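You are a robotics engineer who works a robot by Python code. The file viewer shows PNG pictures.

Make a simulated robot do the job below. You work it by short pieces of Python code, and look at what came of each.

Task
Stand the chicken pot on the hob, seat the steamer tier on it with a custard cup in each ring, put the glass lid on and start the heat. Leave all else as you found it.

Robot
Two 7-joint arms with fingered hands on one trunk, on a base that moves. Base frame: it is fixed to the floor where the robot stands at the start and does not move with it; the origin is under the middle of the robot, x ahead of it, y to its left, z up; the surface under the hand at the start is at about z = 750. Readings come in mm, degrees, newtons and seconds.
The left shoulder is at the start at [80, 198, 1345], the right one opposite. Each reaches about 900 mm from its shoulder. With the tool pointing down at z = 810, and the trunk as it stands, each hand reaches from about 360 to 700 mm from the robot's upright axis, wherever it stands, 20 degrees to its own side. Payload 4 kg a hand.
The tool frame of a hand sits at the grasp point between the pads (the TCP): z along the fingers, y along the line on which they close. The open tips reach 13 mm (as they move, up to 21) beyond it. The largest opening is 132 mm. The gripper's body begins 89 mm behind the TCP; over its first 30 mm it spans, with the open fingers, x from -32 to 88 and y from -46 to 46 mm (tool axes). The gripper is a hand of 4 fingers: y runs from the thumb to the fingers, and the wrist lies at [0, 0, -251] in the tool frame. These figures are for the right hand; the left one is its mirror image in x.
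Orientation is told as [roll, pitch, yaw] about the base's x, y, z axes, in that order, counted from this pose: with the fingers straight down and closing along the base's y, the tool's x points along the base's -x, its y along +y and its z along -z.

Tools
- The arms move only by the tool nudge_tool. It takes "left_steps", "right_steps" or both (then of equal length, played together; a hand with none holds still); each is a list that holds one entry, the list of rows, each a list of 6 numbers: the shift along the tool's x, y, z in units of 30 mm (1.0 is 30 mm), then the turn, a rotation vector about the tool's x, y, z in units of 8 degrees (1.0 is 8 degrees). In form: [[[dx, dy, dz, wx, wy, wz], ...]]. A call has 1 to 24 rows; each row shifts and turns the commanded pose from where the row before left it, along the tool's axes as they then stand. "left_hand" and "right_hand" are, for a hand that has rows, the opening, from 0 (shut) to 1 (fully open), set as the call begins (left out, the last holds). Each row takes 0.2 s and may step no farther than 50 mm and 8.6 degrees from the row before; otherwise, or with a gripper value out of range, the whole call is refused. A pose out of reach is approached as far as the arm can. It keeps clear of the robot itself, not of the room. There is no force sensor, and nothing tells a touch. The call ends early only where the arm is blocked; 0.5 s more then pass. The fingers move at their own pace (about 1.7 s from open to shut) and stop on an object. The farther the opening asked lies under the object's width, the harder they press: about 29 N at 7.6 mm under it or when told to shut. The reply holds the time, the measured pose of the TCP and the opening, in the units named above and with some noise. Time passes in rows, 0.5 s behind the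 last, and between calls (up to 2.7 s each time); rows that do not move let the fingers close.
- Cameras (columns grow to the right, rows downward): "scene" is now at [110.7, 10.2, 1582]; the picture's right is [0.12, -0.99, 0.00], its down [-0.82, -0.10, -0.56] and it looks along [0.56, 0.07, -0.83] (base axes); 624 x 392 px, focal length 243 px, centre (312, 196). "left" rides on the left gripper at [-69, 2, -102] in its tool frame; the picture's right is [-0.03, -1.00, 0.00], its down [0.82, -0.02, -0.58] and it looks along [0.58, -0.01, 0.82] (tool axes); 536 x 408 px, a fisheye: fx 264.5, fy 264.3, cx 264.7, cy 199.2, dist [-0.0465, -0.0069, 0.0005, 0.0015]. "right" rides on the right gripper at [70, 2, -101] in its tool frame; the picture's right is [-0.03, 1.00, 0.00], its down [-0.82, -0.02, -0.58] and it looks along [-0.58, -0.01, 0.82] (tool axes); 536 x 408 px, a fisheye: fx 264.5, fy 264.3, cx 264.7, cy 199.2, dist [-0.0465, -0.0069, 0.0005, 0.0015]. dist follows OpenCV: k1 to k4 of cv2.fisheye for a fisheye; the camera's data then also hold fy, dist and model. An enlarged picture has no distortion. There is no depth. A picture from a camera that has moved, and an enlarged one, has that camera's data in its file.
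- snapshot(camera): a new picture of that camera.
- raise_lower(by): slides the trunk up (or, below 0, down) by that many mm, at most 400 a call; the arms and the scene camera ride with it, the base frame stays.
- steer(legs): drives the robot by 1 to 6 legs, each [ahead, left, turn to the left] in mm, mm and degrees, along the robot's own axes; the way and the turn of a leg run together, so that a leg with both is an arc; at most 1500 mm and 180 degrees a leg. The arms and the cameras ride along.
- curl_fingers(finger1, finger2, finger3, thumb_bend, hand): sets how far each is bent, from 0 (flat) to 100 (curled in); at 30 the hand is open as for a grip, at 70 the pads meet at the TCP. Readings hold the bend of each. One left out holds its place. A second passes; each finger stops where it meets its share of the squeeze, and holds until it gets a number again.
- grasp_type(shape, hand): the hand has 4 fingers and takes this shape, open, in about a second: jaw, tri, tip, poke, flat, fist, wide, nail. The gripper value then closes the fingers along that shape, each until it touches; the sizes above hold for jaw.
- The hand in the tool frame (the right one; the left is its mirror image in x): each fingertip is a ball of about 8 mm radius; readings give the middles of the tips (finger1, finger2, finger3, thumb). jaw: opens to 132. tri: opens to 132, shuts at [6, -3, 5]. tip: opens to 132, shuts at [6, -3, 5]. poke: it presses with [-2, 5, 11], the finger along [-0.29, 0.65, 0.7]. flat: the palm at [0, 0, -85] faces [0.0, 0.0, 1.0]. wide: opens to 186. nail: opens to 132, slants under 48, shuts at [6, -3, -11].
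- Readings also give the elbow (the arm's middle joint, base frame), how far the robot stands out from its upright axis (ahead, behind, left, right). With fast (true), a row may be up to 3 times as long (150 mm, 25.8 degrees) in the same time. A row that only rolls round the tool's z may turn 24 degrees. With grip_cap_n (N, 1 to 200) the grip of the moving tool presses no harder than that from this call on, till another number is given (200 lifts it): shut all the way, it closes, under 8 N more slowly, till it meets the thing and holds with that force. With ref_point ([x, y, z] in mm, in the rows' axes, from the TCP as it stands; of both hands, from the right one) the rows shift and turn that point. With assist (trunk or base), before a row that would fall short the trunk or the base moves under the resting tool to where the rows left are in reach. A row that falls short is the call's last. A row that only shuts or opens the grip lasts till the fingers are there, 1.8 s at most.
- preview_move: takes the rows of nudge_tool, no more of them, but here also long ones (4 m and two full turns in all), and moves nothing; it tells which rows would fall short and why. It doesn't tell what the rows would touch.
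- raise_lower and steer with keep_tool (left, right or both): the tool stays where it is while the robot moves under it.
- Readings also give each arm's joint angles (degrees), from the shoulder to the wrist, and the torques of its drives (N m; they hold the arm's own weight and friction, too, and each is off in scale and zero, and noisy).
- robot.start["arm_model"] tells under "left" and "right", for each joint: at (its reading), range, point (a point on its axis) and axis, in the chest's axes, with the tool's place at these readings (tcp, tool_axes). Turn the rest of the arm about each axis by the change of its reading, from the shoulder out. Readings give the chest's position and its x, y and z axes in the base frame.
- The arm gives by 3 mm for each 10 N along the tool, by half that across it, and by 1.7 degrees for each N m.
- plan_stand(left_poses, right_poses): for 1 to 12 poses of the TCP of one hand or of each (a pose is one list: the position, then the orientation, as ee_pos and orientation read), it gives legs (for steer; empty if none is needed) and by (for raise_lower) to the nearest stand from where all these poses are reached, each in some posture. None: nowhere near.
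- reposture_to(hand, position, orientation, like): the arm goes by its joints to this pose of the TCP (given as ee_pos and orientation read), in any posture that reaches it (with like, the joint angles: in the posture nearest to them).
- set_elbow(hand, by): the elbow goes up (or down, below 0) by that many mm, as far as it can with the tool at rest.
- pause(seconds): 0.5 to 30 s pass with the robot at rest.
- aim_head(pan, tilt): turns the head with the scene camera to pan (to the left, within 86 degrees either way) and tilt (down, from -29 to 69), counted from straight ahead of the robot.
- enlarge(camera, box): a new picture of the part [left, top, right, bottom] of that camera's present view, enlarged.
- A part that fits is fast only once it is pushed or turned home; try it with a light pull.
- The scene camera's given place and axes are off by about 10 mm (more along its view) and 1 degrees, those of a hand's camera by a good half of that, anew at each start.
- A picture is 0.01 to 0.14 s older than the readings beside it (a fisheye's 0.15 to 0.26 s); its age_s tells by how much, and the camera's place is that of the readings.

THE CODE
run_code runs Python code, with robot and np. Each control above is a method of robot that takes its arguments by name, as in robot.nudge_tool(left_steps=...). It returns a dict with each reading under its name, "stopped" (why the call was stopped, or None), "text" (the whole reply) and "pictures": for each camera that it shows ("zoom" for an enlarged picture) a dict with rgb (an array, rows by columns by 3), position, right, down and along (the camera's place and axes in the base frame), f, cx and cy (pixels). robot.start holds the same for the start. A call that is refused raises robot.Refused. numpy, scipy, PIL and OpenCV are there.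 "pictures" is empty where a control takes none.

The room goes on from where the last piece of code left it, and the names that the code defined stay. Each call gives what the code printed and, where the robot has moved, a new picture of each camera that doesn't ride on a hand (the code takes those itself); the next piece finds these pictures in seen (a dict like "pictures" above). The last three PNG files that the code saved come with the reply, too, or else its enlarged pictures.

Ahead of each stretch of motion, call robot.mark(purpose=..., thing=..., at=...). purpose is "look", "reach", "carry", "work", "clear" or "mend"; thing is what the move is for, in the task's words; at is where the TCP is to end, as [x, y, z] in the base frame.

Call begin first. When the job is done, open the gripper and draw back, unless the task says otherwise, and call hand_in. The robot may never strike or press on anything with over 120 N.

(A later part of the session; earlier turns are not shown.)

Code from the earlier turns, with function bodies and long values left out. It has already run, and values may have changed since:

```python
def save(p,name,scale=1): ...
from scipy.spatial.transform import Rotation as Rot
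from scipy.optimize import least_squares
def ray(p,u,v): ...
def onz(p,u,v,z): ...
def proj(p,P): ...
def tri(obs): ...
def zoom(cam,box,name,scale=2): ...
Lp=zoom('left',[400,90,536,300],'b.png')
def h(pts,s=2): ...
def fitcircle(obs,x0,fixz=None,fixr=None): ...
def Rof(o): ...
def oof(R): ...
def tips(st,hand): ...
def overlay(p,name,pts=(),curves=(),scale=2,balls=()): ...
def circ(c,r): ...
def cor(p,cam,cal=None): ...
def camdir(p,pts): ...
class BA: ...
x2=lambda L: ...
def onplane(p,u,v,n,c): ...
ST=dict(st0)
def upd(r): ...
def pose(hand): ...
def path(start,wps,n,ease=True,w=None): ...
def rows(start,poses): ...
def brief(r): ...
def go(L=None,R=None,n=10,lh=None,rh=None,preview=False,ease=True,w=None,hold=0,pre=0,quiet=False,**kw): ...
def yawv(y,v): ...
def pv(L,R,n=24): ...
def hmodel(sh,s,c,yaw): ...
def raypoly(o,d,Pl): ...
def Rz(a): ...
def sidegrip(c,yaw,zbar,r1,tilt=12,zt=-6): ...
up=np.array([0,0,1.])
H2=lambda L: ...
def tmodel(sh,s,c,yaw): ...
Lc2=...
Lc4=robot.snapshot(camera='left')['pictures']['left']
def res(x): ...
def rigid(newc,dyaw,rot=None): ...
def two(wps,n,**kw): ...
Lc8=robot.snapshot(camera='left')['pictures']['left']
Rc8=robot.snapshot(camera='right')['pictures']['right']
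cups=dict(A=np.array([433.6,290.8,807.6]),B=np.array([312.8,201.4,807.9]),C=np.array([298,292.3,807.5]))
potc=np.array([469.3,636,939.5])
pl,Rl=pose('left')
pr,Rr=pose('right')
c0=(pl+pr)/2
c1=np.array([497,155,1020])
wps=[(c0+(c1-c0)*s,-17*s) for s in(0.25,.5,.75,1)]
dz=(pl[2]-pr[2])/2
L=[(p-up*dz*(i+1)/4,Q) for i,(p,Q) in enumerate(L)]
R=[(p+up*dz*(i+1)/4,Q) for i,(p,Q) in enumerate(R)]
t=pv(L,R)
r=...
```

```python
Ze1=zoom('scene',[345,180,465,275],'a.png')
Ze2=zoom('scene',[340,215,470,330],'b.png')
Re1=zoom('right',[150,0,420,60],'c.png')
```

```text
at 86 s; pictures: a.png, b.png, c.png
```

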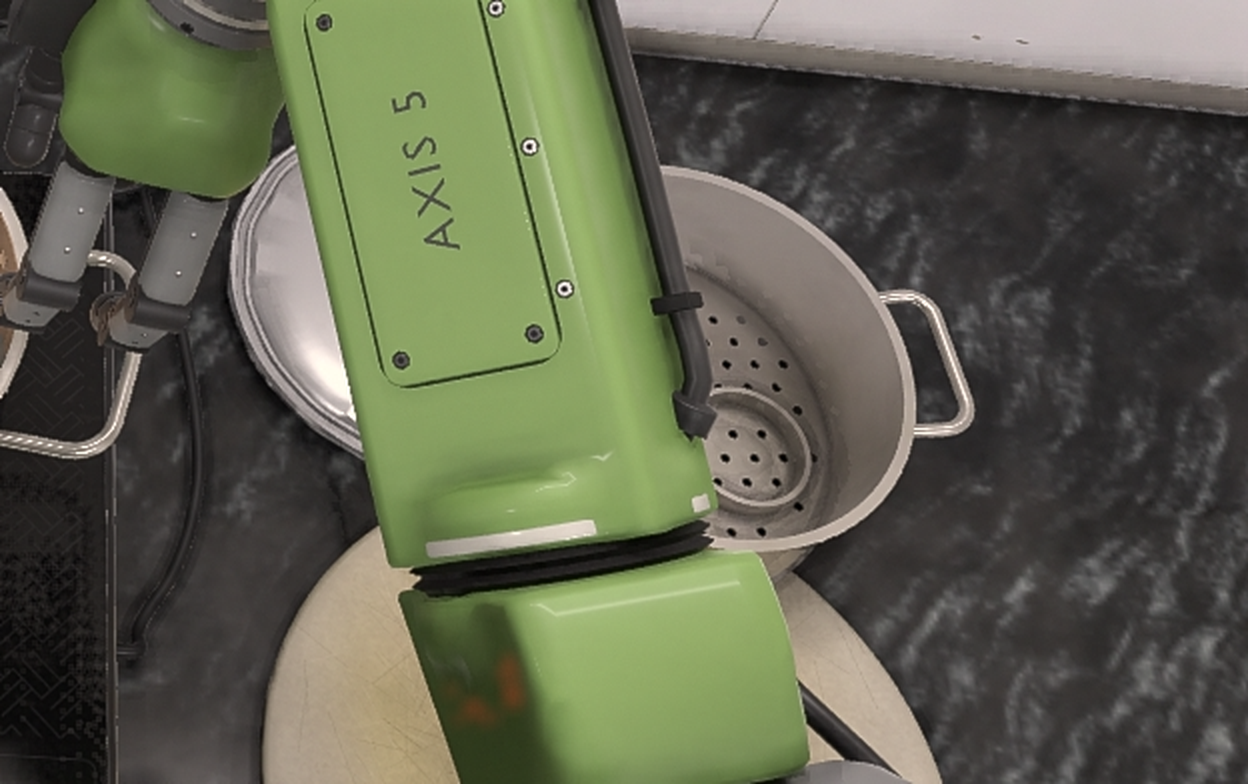

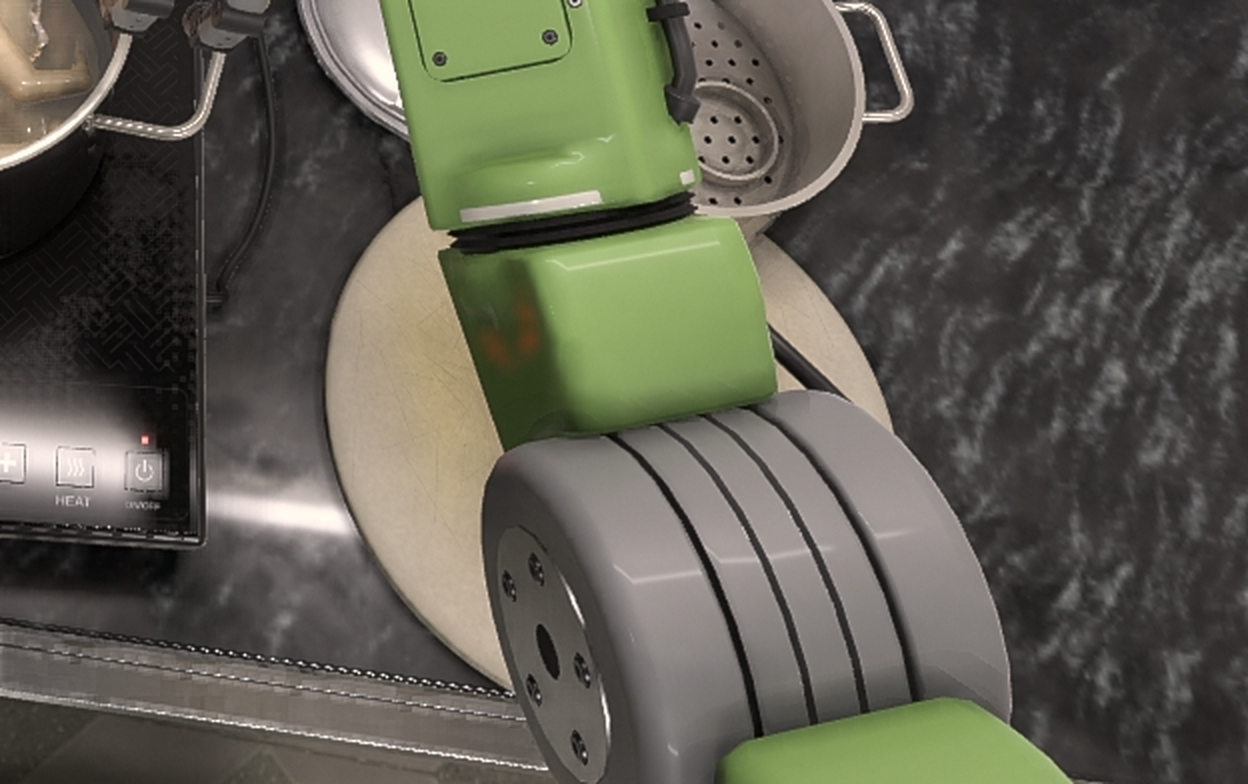

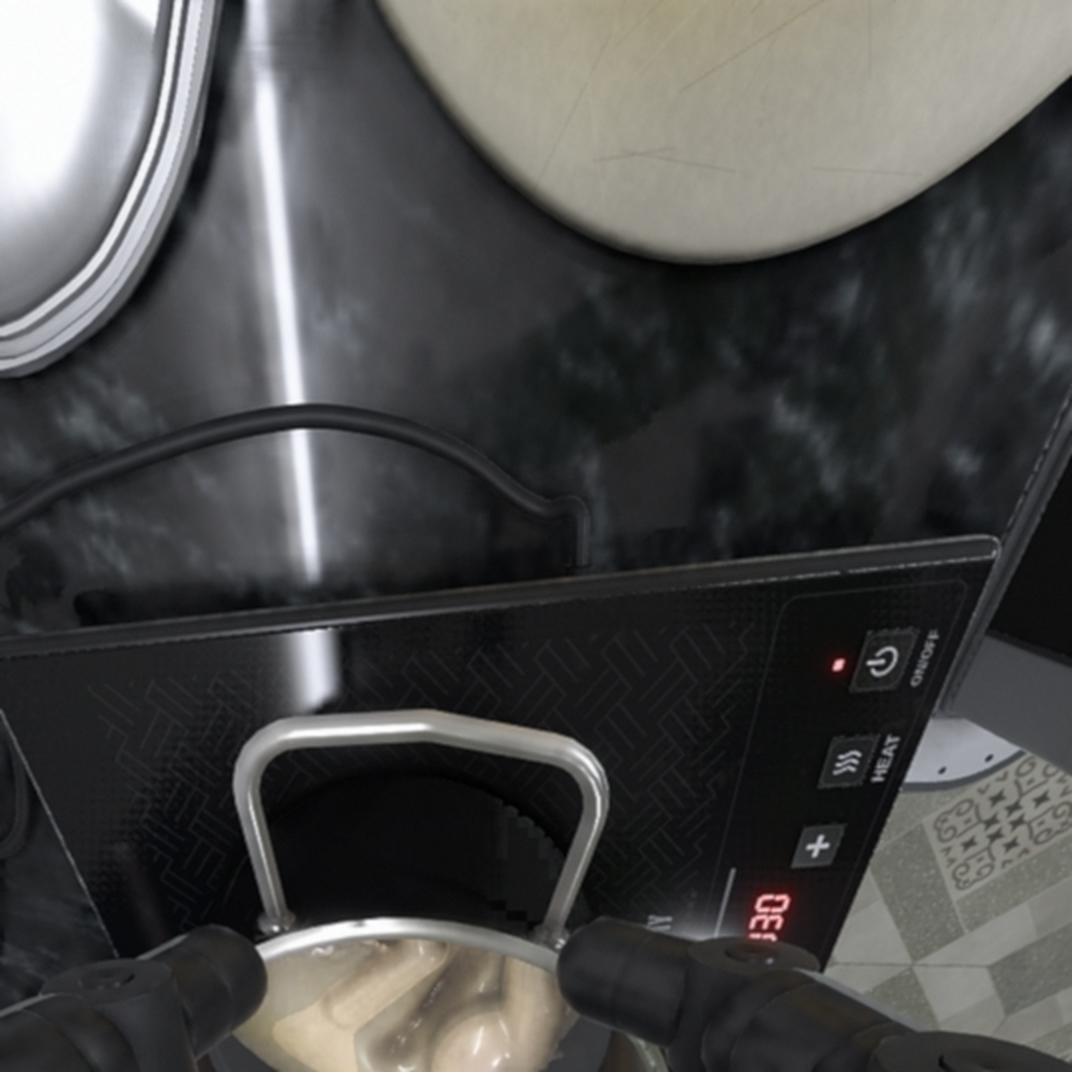

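```python
Sc=cor(Ze1,'scene')
print(fitcircle([(Sc,H2([(670,167),(760,192),(850,260),(900,335),(917,410),(890,500),(820,543),(750,552)]))],[560,170,830,94.7],fixr=94.7))
print(fitcircle([(Sc,H2([(295,146),(245,195),(228,270),(250,355),(300,420),(360,458)]))],[600,300,755,105],fixz=755))
print('lid0',fitcircle([(cor(Lp,'left'),H2([(168,0),(210,110),(300,228),(400,283),(460,289),(540,245),(605,125),(637,10)]))],[600,300,755,105],fixz=755))
robot.mark(purpose='mend',thing='steamer tier',at=[560,280,800])
r=upd(robot.steer(legs=[[0,-470,-0.3]]));brief(r)
Lf1=robot.snapshot(camera='left')['pictures']['left'];Rf1=robot.snapshot(camera='right')['pictures']['right']
save(Lf1,'a.png',2);save(Rf1,'b.png',2)
Zf1=zoom('scene',[230,175,360,305],'c.png')
```

```text
(array([531.7, 253.6, 855.3,  94.7]), 1.1302129380451333)
(array([609.1, 334.6, 755. , 106.7]), 0.5513751629009819)
lid0 (array([612.6, 317.3, 755. , 117.9]), 2.752019968996184)
t 89.3 stopped None
left [467.1, 283.9, 1018.7] [-0.2, -12.0, -89.4] gap 52.8 q [11.0, -11.7, 74.5, 45.2, 67.6, -141.8, 48.6] tq [0.13, 11.39, 12.31, 5.79, 0.36, 0.27, -0.09]
right [465.5, 47.0, 1020.8] [-0.1, -12.1, 90.6] gap 45.9 q [-18.0, -3.3, 58.7, 57.6, 138.7, 139.4, -31.6] tq [0.28, 13.1, 13.3, 5.69, 0.11, 0.12, -0.08]
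base [-44.6, 47.4, 0.3] chest [-37.2, 54.3, 1415.0]
at 89 s; pictures: scene, a.png, b.png, c.png
```

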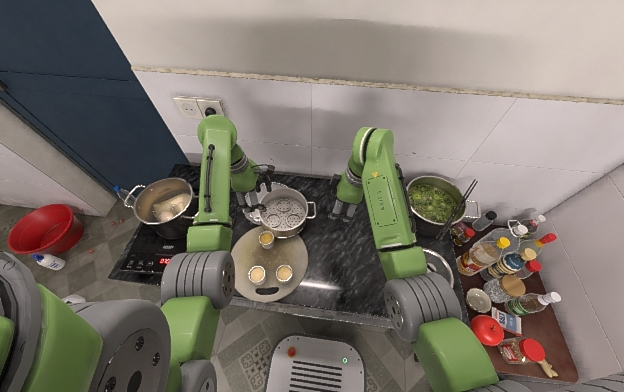

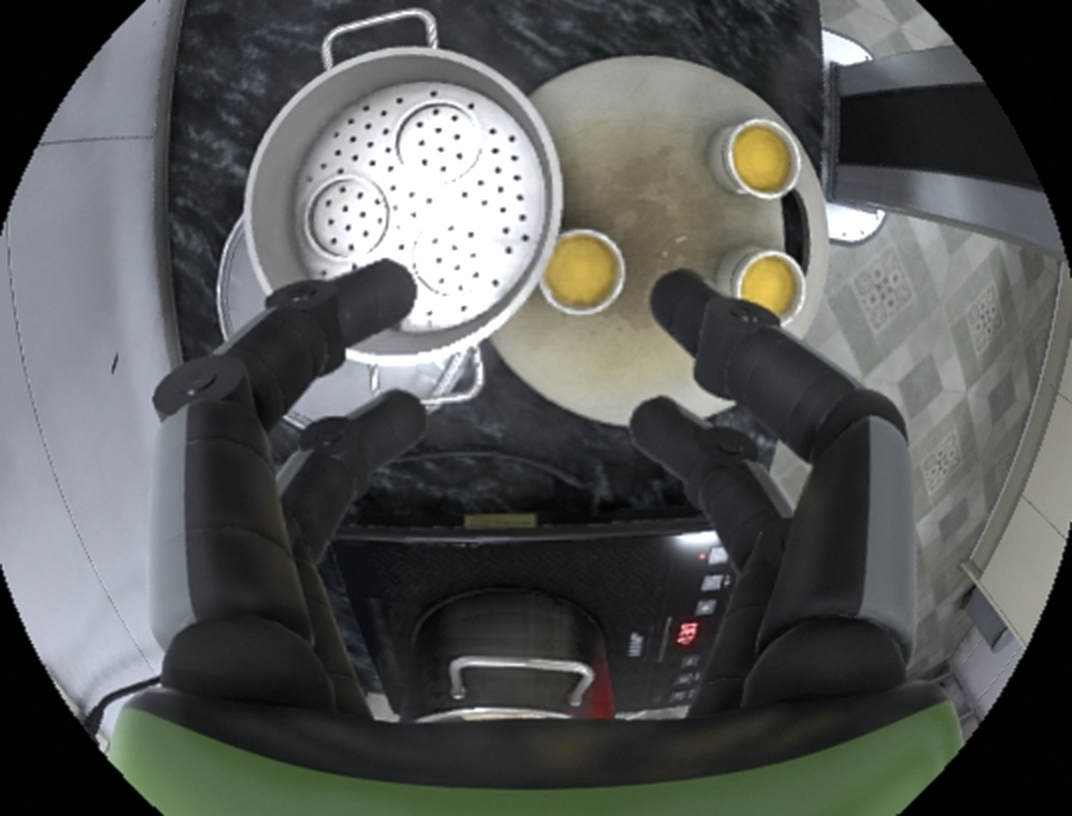

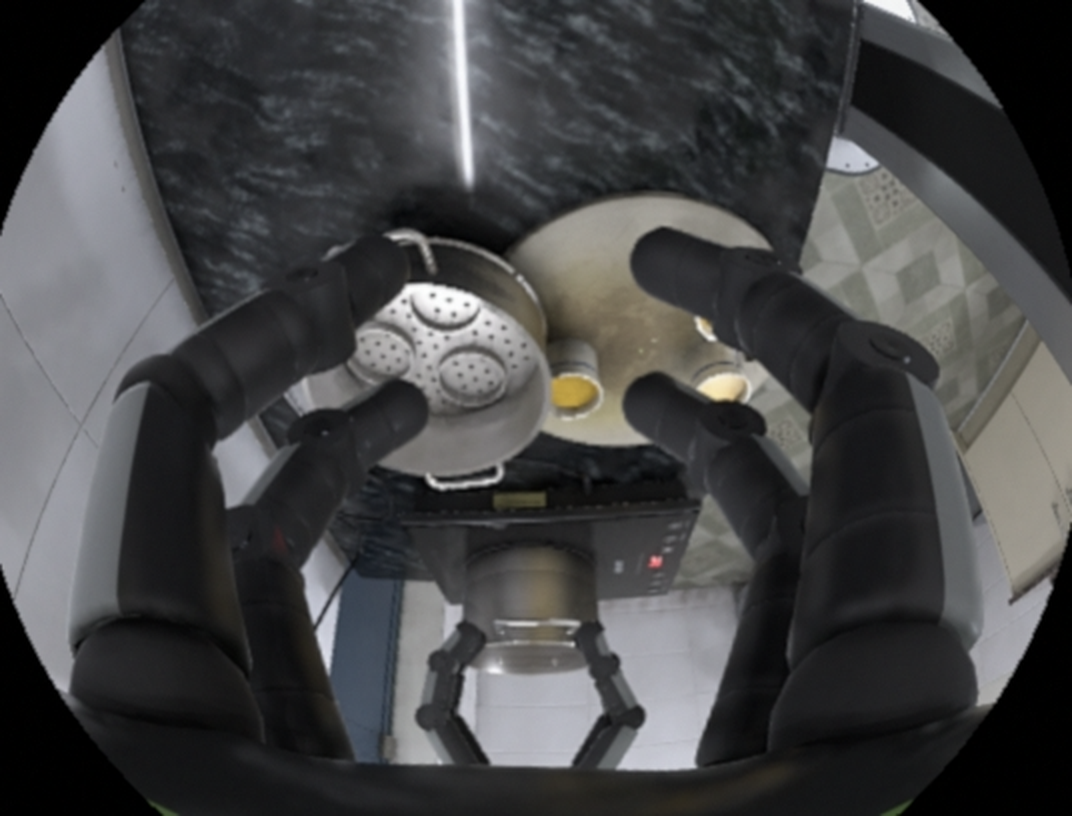

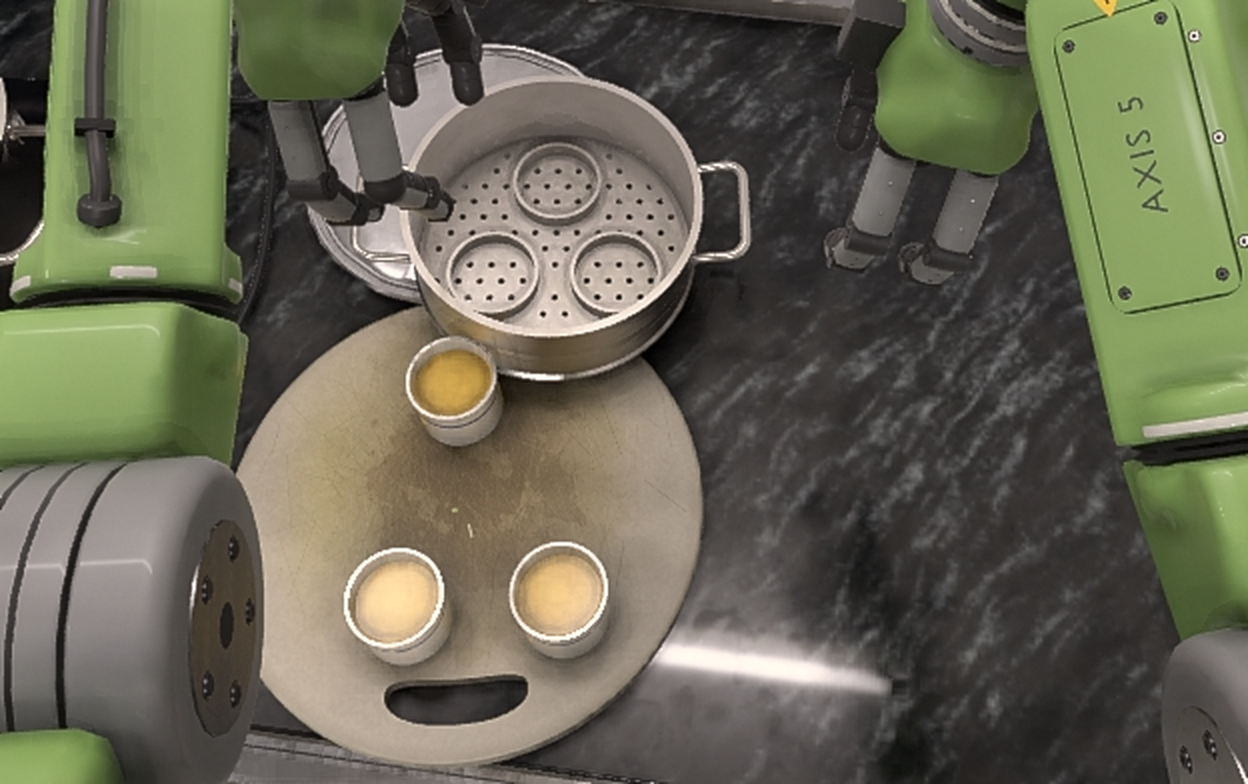

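```python
Zf2=zoom('scene',[238,178,324,244],'a.png')
Lf2=zoom('left',[100,0,320,220],'b.png')
Rf2=zoom('right',[150,105,310,255],'c.png')
```

```text
at 89 s; pictures: a.png, b.png, c.png
```

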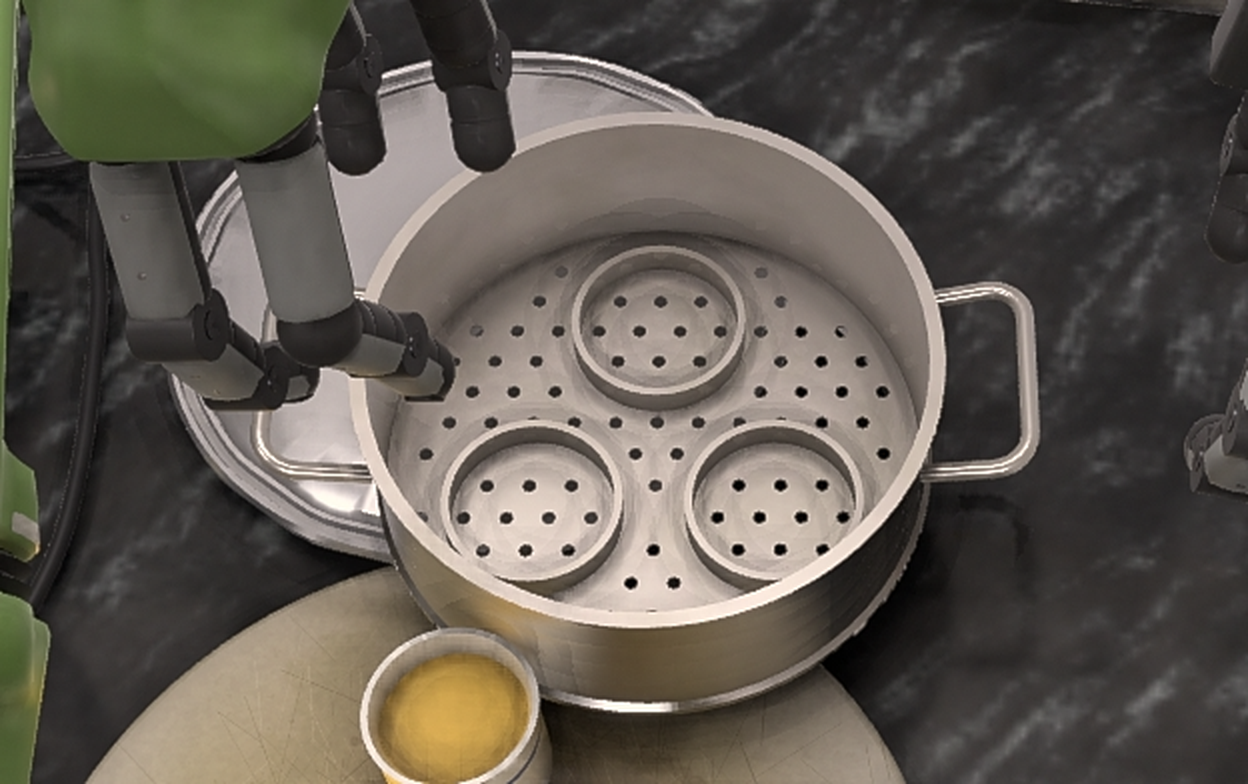

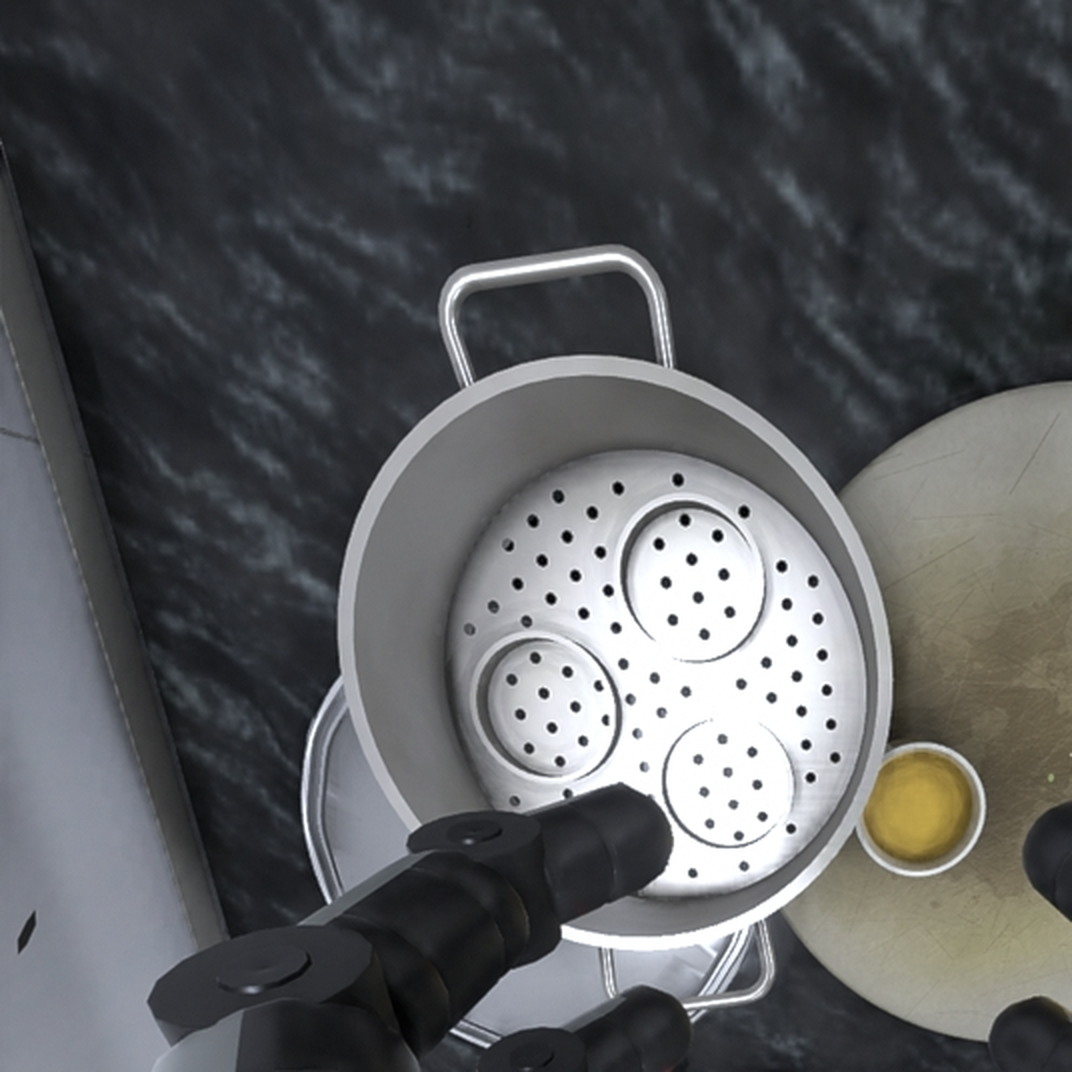

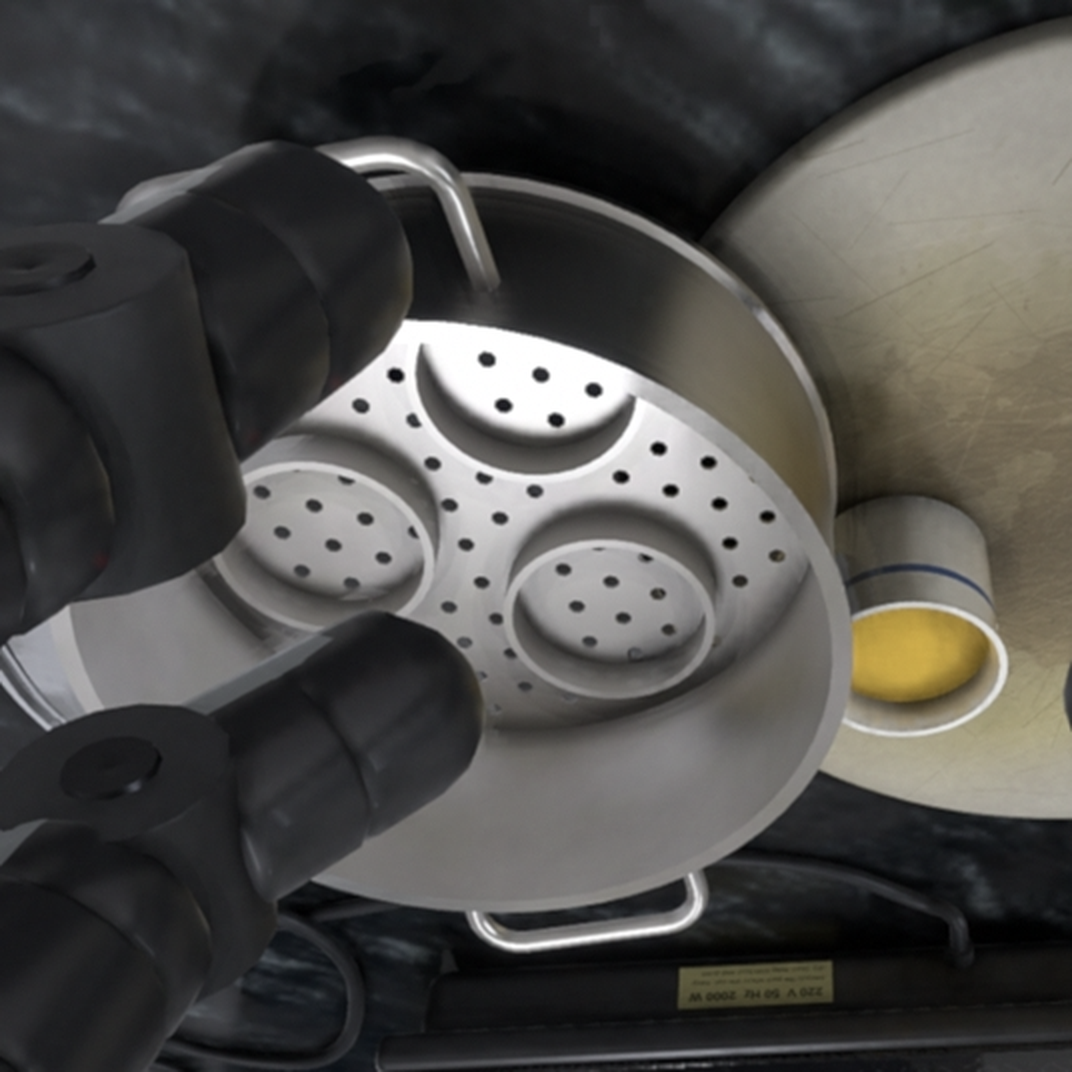

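```python
def tiercurves():
    C={'rim':circ([0,0,78],94.7),'flange':circ([0,0,11],94)}
    for s,n in((1,'hL'),(-1,'hR')): C[n]=tmodel([32.9,122.5,64,10],s,[0,0],0)
    for i,a in enumerate((0,120,240)): C[f'r{i}']=circ(yawv(a,[46,0,25.3]),29.7)
    return C
TC=tiercurves()
def xf(x,P): return np.atleast_2d(P)@Rot.from_euler('xyz',x[3:6],degrees=True).as_matrix().T+x[:3]
def raypoly2(o,d,Pl):
    a=Pl[:-1]-o;u=Pl[1:]-Pl[:-1]
    ap=a-np.outer(a@d,d);upp=u-np.outer(u@d,d)
    t=np.clip(-(ap*upp).sum(1)/np.maximum((upp*upp).sum(1),1e-9),0,1);e=ap+t[:,None]*upp
    i=np.argmin((e*e).sum(1));n=np.cross(d,u[i])
    return np.sign(e[i]@n)*np.linalg.norm(e[i])
def fitpose(x0,pts,cur,model,level=False):
    RP=[(np.array(m,float),ray(p,u/2,v/2)) for p,L in pts for m,(u,v) in L]
    RC=[(n,ray(p,u/2,v/2)) for p,n,L in cur for u,v in L]
    def res(x):
        out=[]
        for m,(o,d) in RP: out+=list(np.cross(xf(x,m)[0]-o,d))
        M={n:xf(x,model[n]) for n in {n for n,_ in RC}}
        out+=[raypoly2(o,d,M[n]) for n,(o,d) in RC]
        if level: out+=[x[3]*30,x[4]*30]
        return np.array(out)
    f=least_squares(res,x0,loss='soft_l1');print('fit',np.round(f.x,1),'rms',np.sqrt(np.mean(f.fun**2)).round(2));return f.x
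Sc=cor(Zf2,'scene');Lc=cor(Lf2,'left');Rc=cor(Rf2,'right')
F=11
pts=[(Sc,[((60,0,F),(661,301)),((36,0,F),(659,362)),((12,0,F),(656,422)),((-12,0,F),(655,485)),((-36,0,F),(653,550)),((60,42,F),(539,302)),((60,-42,F),(781,302)),((0,77,F),(426,454)),((0,-77,F),(883,454))]),
(Lc,[((60,-14,F),(511,679)),((60,0,F),(520,714)),((60,14,F),(529,748)),((12,0,F),(630,699)),((-12,0,F),(686,691)),((-36,0,F),(741,684)),((0,-77,F),(618,488)),((0,77,F),(693,873))]),
(Rc,[((12,0,F),(449,505)),((-12,0,F),(535,491)),((-36,0,F),(621,477)),((0,7,F),(500,518)),((60,0,F),(283,533)),((36,0,F),(366,519))])]
cur=[(Sc,'rim',[(650,112),(850,173),(946,360),(870,540),(650,628),(430,555),(350,400),(420,213)]),(Lc,'rim',[(590,355),(420,420),(338,620),(385,790),(640,950),(800,890),(892,690),(800,445)]),(Rc,'rim',[(520,330),(700,418),(820,540),(852,660),(780,815),(520,912),(340,888)]),
(Sc,'hR',[(950,297),(985,290),(1026,350),(1029,420),(980,469),(940,472)]),(Sc,'hL',[(340,472),(300,470),(261,425)]),(Lc,'hR',[(462,370),(450,320),(520,269),(590,258),(660,310),(667,350)]),(Lc,'hL',[(607,965),(720,1000),(768,950)]),(Rc,'hR',[(470,225),(482,260),(380,152)]),(Rc,'hL',[(560,938),(640,929)])]
TX=fitpose(np.array([540,245,775,0,0,5.]),pts,cur,TC)
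cv=[xf(TX,c) for c in TC.values()]
overlay(Sc,'a.png',curves=cv);overlay(Lc,'b.png',curves=cv)
for n in('hL','hR'): print(n,xf(TX,TC[n]))
print('metal lid now',fitcircle([(Sc,H2([(530,51),(640,75),(710,112),(235,172),(195,222),(168,380),(205,460),(280,522),(370,558)])),(Lc,H2([(340,678),(301,790),(322,895),(470,1045)]))],[610,320,755,107],fixz=755))
print('metal lid before',fitcircle([(cor(Lc4,'left'),H2([(381,600),(410,520),(490,462),(600,432),(410,680)])),(cor(Lc2,'left'),H2([(405,540),(440,450),(540,388),(640,369),(720,383),(440,630),(580,688),(690,668)]))],[610,320,755,107],fixz=755))
print('cupA',fitcircle([(Lc,H2([(920,741),(986,805),(915,878),(965,758),(965,858),(868,852)])),(Rc,H2([(920,602),(1008,665),(905,737),(980,622),(980,710)])),(Sc,H2([(455,627),(360,720),(541,698),(390,655),(515,650)]))],[434,291,807,27.7]))
```

```text
fit [546.  252.8 762.8   4.3  -1.9   9.3] rms 1.08
hL [[498.2 327.  831.9]
 [493.8 353.1 833.8]
 [495.7 360.5 834.5]
 [502.1 364.6 834.9]
 [547.3 371.9 836.4]
 [554.6 370.1 836.4]
 [558.8 363.7 836. ]
 [563.1 337.7 834. ]]
hR [[526.3 157.8 819.1]
 [530.6 131.8 817.1]
 [534.7 125.4 816.7]
 [542.1 123.5 816.7]
 [587.3 130.9 818.2]
 [593.7 135.  818.6]
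 [595.5 142.4 819.3]
 [591.2 168.4 821.2]]
metal lid now (array([614.4, 332.3, 755. , 111.4]), 1.8667748156933706)
metal lid before (array([607. , 318.8, 755. , 117. ]), 1.1479879016826013)
cupA (array([432.8, 293.7, 802.2,  28.2]), 1.0605881886228774)
at 89 s; pictures: a.png, b.png
```

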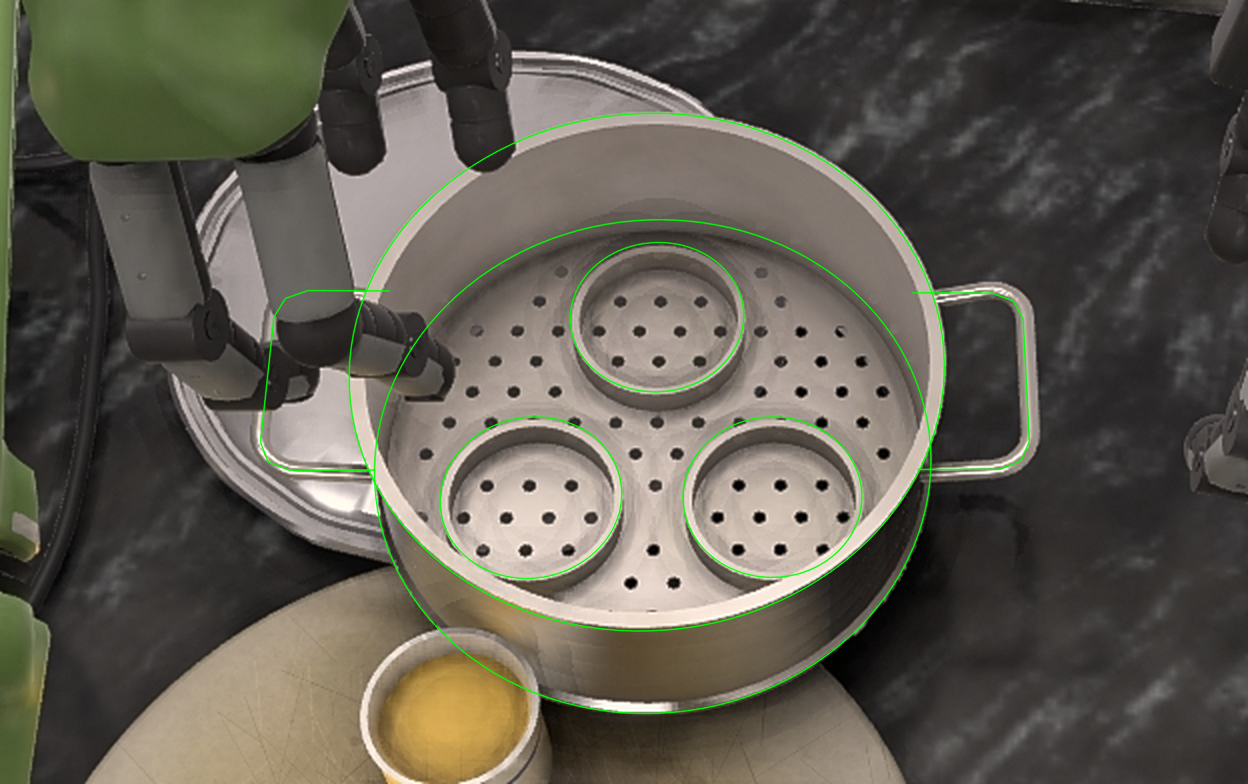

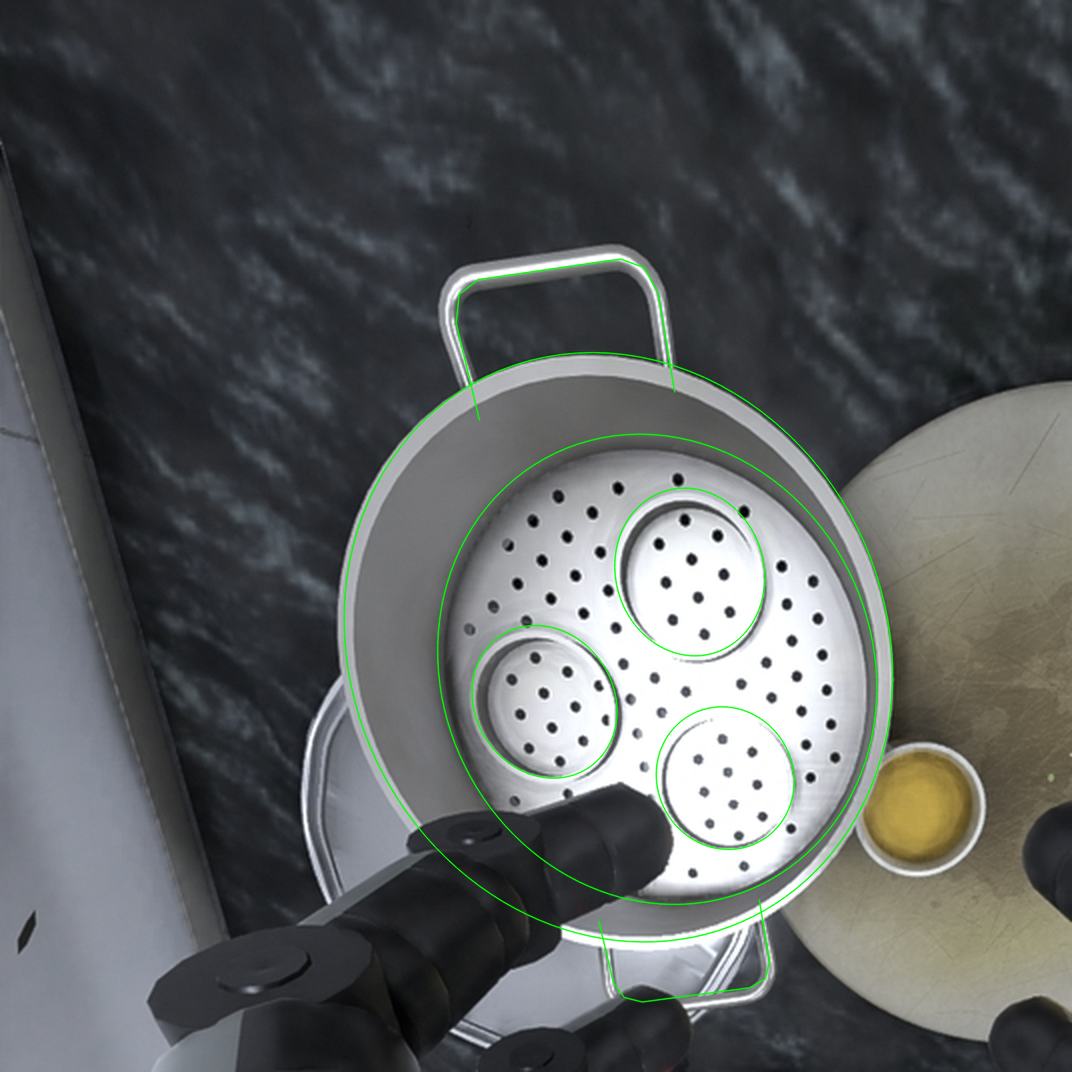

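```python
def Rx6(x): return Rot.from_euler('xyz',x[3:6],degrees=True).as_matrix()
def rimgrip(ang,flip,tilt=5,rad=89.8,depth=9):
    # pose in tier frame; closing axis radial
    R=Rz(ang-90)@Rof([-tilt,0,0])
    if flip: R=R@Rz(180)
    return np.r_[yawv(ang,[rad,0,0])[:2],78-depth],R
GL=rimgrip(48,False);GR=rimgrip(228,False)
def hand(x,G,lift=0): return xf(x,G[0]+[0,0,lift])[0],Rx6(x)@G[1]
for G in(GL,GR): p,R=hand(TX,G);print(p,oof(R))
for bx,by,drop in [(-14,200,60),(-14,200,100),(-14,160,100)]:
    o=np.array([-44.6-bx,47.4-by,drop])
    W=[[(p+o,R) for p,R in (hand(TX,G,45),hand(TX,G),hand(TX+[0,0,100,0,0,0],G))] for G in(GL,GR)]
    print(bx,by,drop,pv(*W))
for bx,by in [(-40,535)]:
    o=np.array([-44.6-bx,47.4-by,0])
    for yw in (-3,9):
        X=np.array([469.3,636,929,0,0,yw])
        W=[[(p+o,R) for p,R in (hand(X,G,45),hand(X,G))] for G in(GL,GR)]
        print(bx,by,yw,pv(*W))
```

```text
[592.9 322.7 838.5] [ -0.6   1.5 -32.6]
[496.2 172.  824.6] [ -9.4  -1.5 147.4]
-14 200 60 every row is in reach
-14 200 100 every row is in reach
-14 160 100 every row is in reach
-40 535 -3 every row is in reach
-40 535 9 every row is in reach
at 89 s; pictures: scene
```

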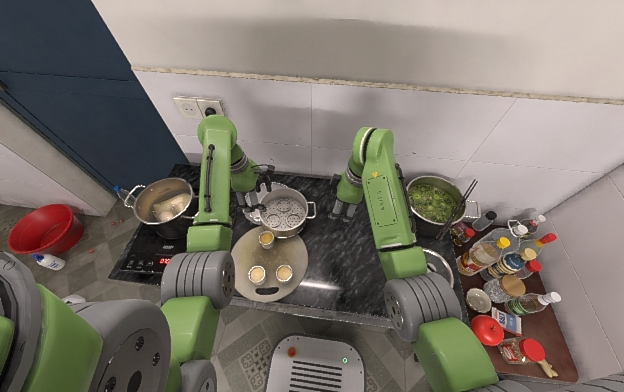

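```python
robot.mark(purpose='mend',thing='steamer tier',at=hand(TX,GL)[0].tolist())
r=upd(robot.steer(legs=[[28,130,-0.3]]));brief(r)
r=upd(robot.raise_lower(by=-80));brief(r)
WL=[hand(TX,GL,42)];WR=[hand(TX,GR,42)]
t=pv(WL+[hand(TX,GL)],WR+[hand(TX,GR)]);print(t)
if 'every row' in t:
    go(L=WL,R=WR,n=11,lh=0.24,rh=0.24)
    Lg1=robot.snapshot(camera='left')['pictures']['left'];Rg1=robot.snapshot(camera='right')['pictures']['right']
    Zg1=robot.enlarge(camera='scene',box=[255,150,375,240])['pictures']['zoom']
    cv=[xf(TX,c) for c in TC.values()]
    overlay(cor(Lg1,'left'),'a.png',curves=cv);overlay(cor(Rg1,'right'),'b.png',curves=cv);overlay(cor(Zg1,'scene'),'c.png',curves=cv)
```

```text
t 91.3 stopped None
left [496.3, 411.8, 1017.2] [-0.1, -12.0, -89.8] gap 52.8 q [11.1, -11.7, 74.5, 45.2, 67.7, -141.8, 48.6] tq [-0.4, 11.01, 12.92, 6.2, 0.27, 0.2, -0.06]
right [492.9, 176.6, 1020.4] [-0.1, -12.0, 90.2] gap 45.9 q [-18.0, -3.3, 58.7, 57.6, 138.6, 139.4, -31.6] tq [0.54, 12.32, 13.44, 6.08, 0.14, 0.15, -0.09]
base [-11.9, 184.2, -0.2] chest [-9.1, 186.1, 1414.6]
t 92.8 stopped None
left [496.0, 410.9, 938.3] [0.0, -11.9, -89.8] gap 52.8 q [11.0, -11.5, 73.8, 45.8, 67.7, -141.8, 48.6] tq [0.47, 11.39, 12.56, 6.11, 0.35, 0.18, -0.11]
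right [491.7, 175.2, 941.1] [-0.1, -12.1, 90.2] gap 45.9 q [-18.0, -3.0, 58.0, 57.9, 138.8, 139.3, -31.5] tq [0.13, 13.68, 12.96, 5.77, 0.27, -0.01, -0.01]
base [-12.0, 184.0, -0.2] chest [-9.5, 184.0, 1337.3]
every row is in reach
t 96.2 stopped None
left [592.8, 318.5, 878.6] [-0.7, 1.4, -32.7] gap 31.1 q [-6.5, 19.5, 50.6, 22.3, 38.2, -115.0, 102.0] tq [0.27, 16.6, 13.21, 6.07, 0.11, 0.06, -0.08]
right [498.3, 168.4, 864.0] [-9.5, -1.7, 147.3] gap 30.4 q [-19.5, -6.0, 53.1, 55.9, 147.0, 118.6, -76.8] tq [0.07, 11.95, 13.06, 6.26, 0.13, -0.02, -0.04]
base [-12.0, 184.0, -0.2] chest [-9.0, 182.7, 1337.7]
["left joints allow a turn about the tool's z of: [280.0, -70.0]", "right joints allow a turn about the tool's z of: [250.0, -100.0]"]
at 96 s; pictures: scene, a.png, b.png, c.png
```

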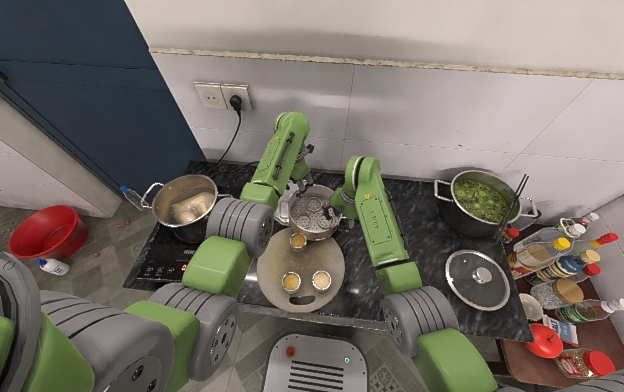

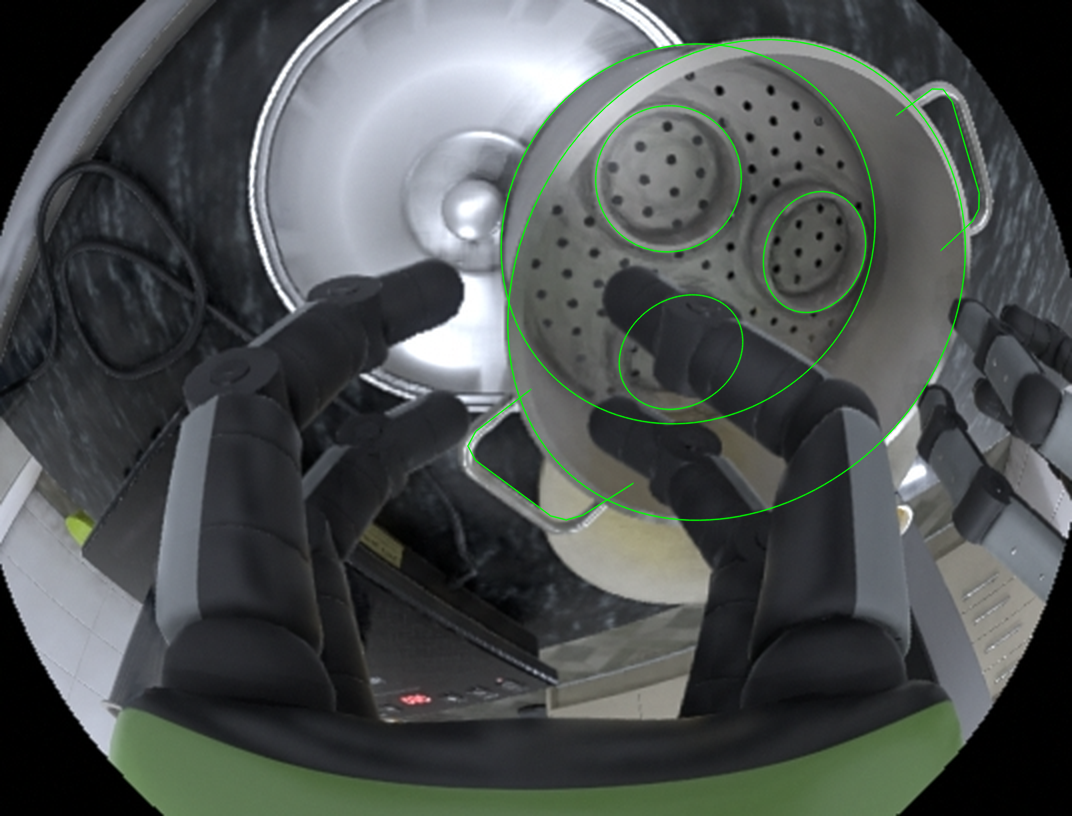

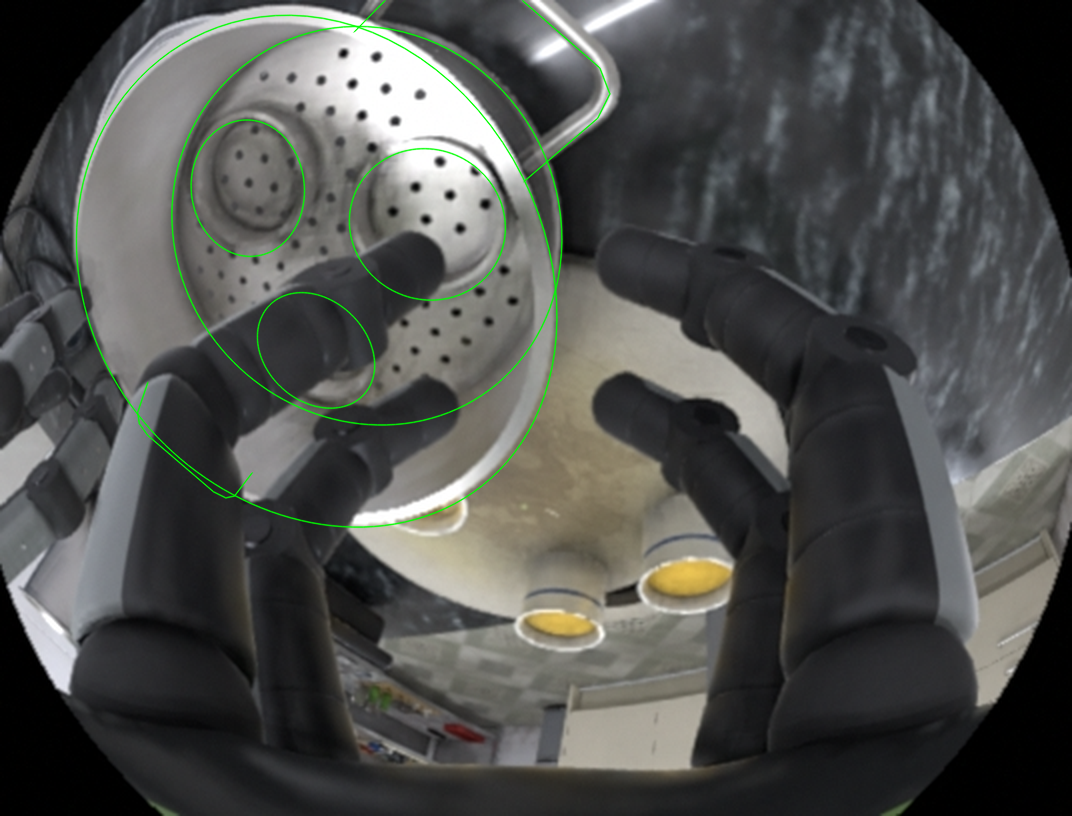

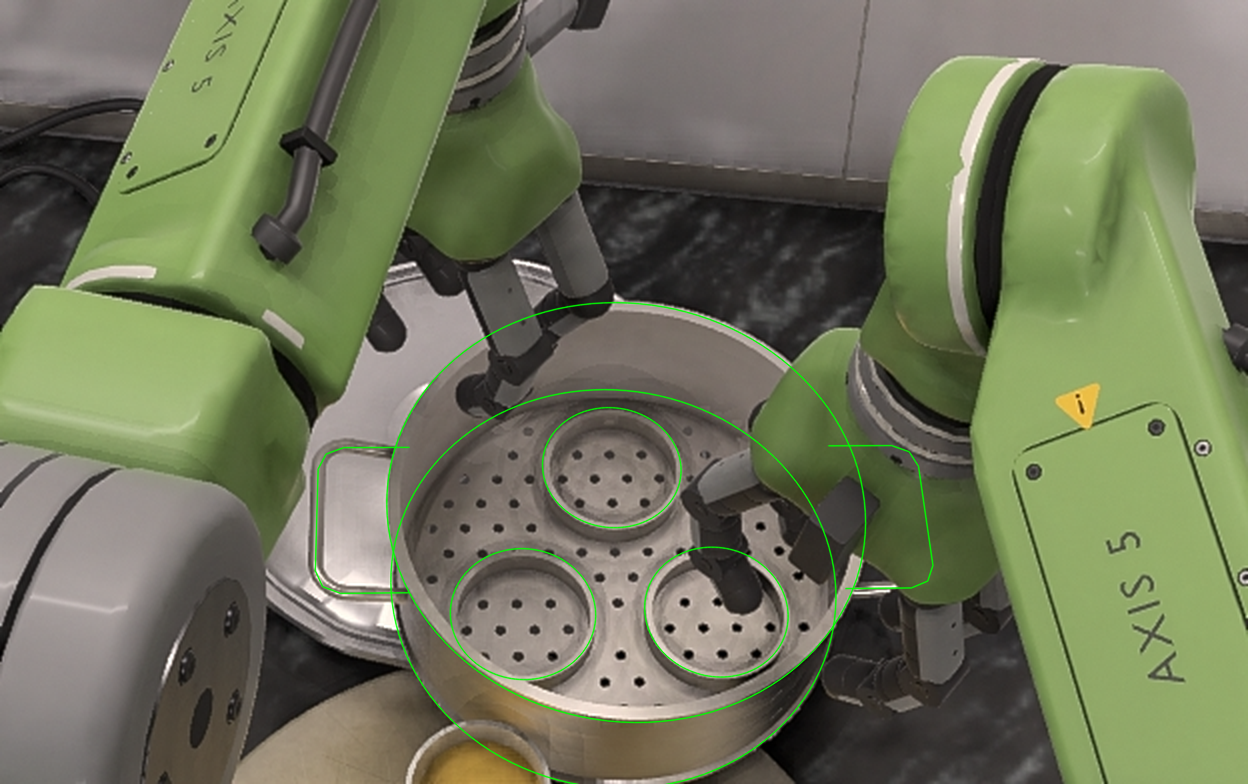

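```python
TX=TX+[1,-0.3,0,0,0,0]
go(L=[hand(TX,GL,-2)],R=[hand(TX,GR,-2)],n=4)
r=upd(robot.nudge_tool(left_steps=[[[0]*6]],right_steps=[[[0]*6]],left_hand=0,right_hand=0));brief(r)
print(ST['left_fingertips'],ST['right_fingertips'])
Lg2=robot.snapshot(camera='left')['pictures']['left'];Rg2=robot.snapshot(camera='right')['pictures']['right']
cv=[xf(TX,c) for c in TC.values()]
overlay(cor(Lg2,'left'),'a.png',curves=cv);overlay(cor(Rg2,'right'),'b.png',curves=cv)
```

```text
t 97.3 stopped None
left [594.6, 323.5, 837.3] [-0.4, 1.8, -32.8] gap 31.1 q [-6.2, 22.2, 43.3, 21.9, 34.1, -108.1, 98.3] tq [-0.05, 16.86, 12.7, 6.01, 0.02, 0.15, -0.06]
right [496.0, 170.6, 823.9] [-9.6, -1.4, 147.4] gap 30.4 q [-20.0, -5.1, 48.9, 53.5, 151.3, 110.0, -72.6] tq [0.04, 12.26, 12.97, 6.3, 0.2, -0.14, 0.0]
base [-12.0, 184.0, -0.2] chest [-8.5, 182.9, 1333.9]
["left joints allow a turn about the tool's z of: [270.0, -70.0]", "right joints allow a turn about the tool's z of: [250.0, -100.0]"]
t 99.2 stopped None
left [593.8, 322.8, 837.2] [-0.4, 1.7, -32.8] gap 2.8 q [-6.3, 21.9, 43.4, 22.1, 34.1, -108.0, 98.3] tq [0.58, 18.31, 13.66, 6.65, -0.33, -0.03, -0.06]
right [496.3, 170.7, 823.4] [-9.6, -1.4, 147.4] gap 3.5 q [-20.0, -5.1, 48.9, 53.5, 151.4, 110.0, -72.5] tq [0.15, 12.56, 13.14, 6.01, -0.11, 0.11, -0.04]
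base [-12.0, 184.0, -0.2] chest [-8.5, 184.6, 1332.6]
["left joints allow a turn about the tool's z of: [270.0, -70.0]", "right joints allow a turn about the tool's z of: [250.0, -100.0]"]
[[-18.8, 6.0, 5.6], [19.0, 4.8, 3.8], [18.4, -8.9, 4.0], [-18.0, -8.5, 4.8]] [[18.0, 5.0, 4.0], [-17.6, 6.0, 4.6], [-17.8, -7.9, 5.6], [17.8, -9.2, 4.4]]
at 99 s; pictures: scene, a.png, b.png
```

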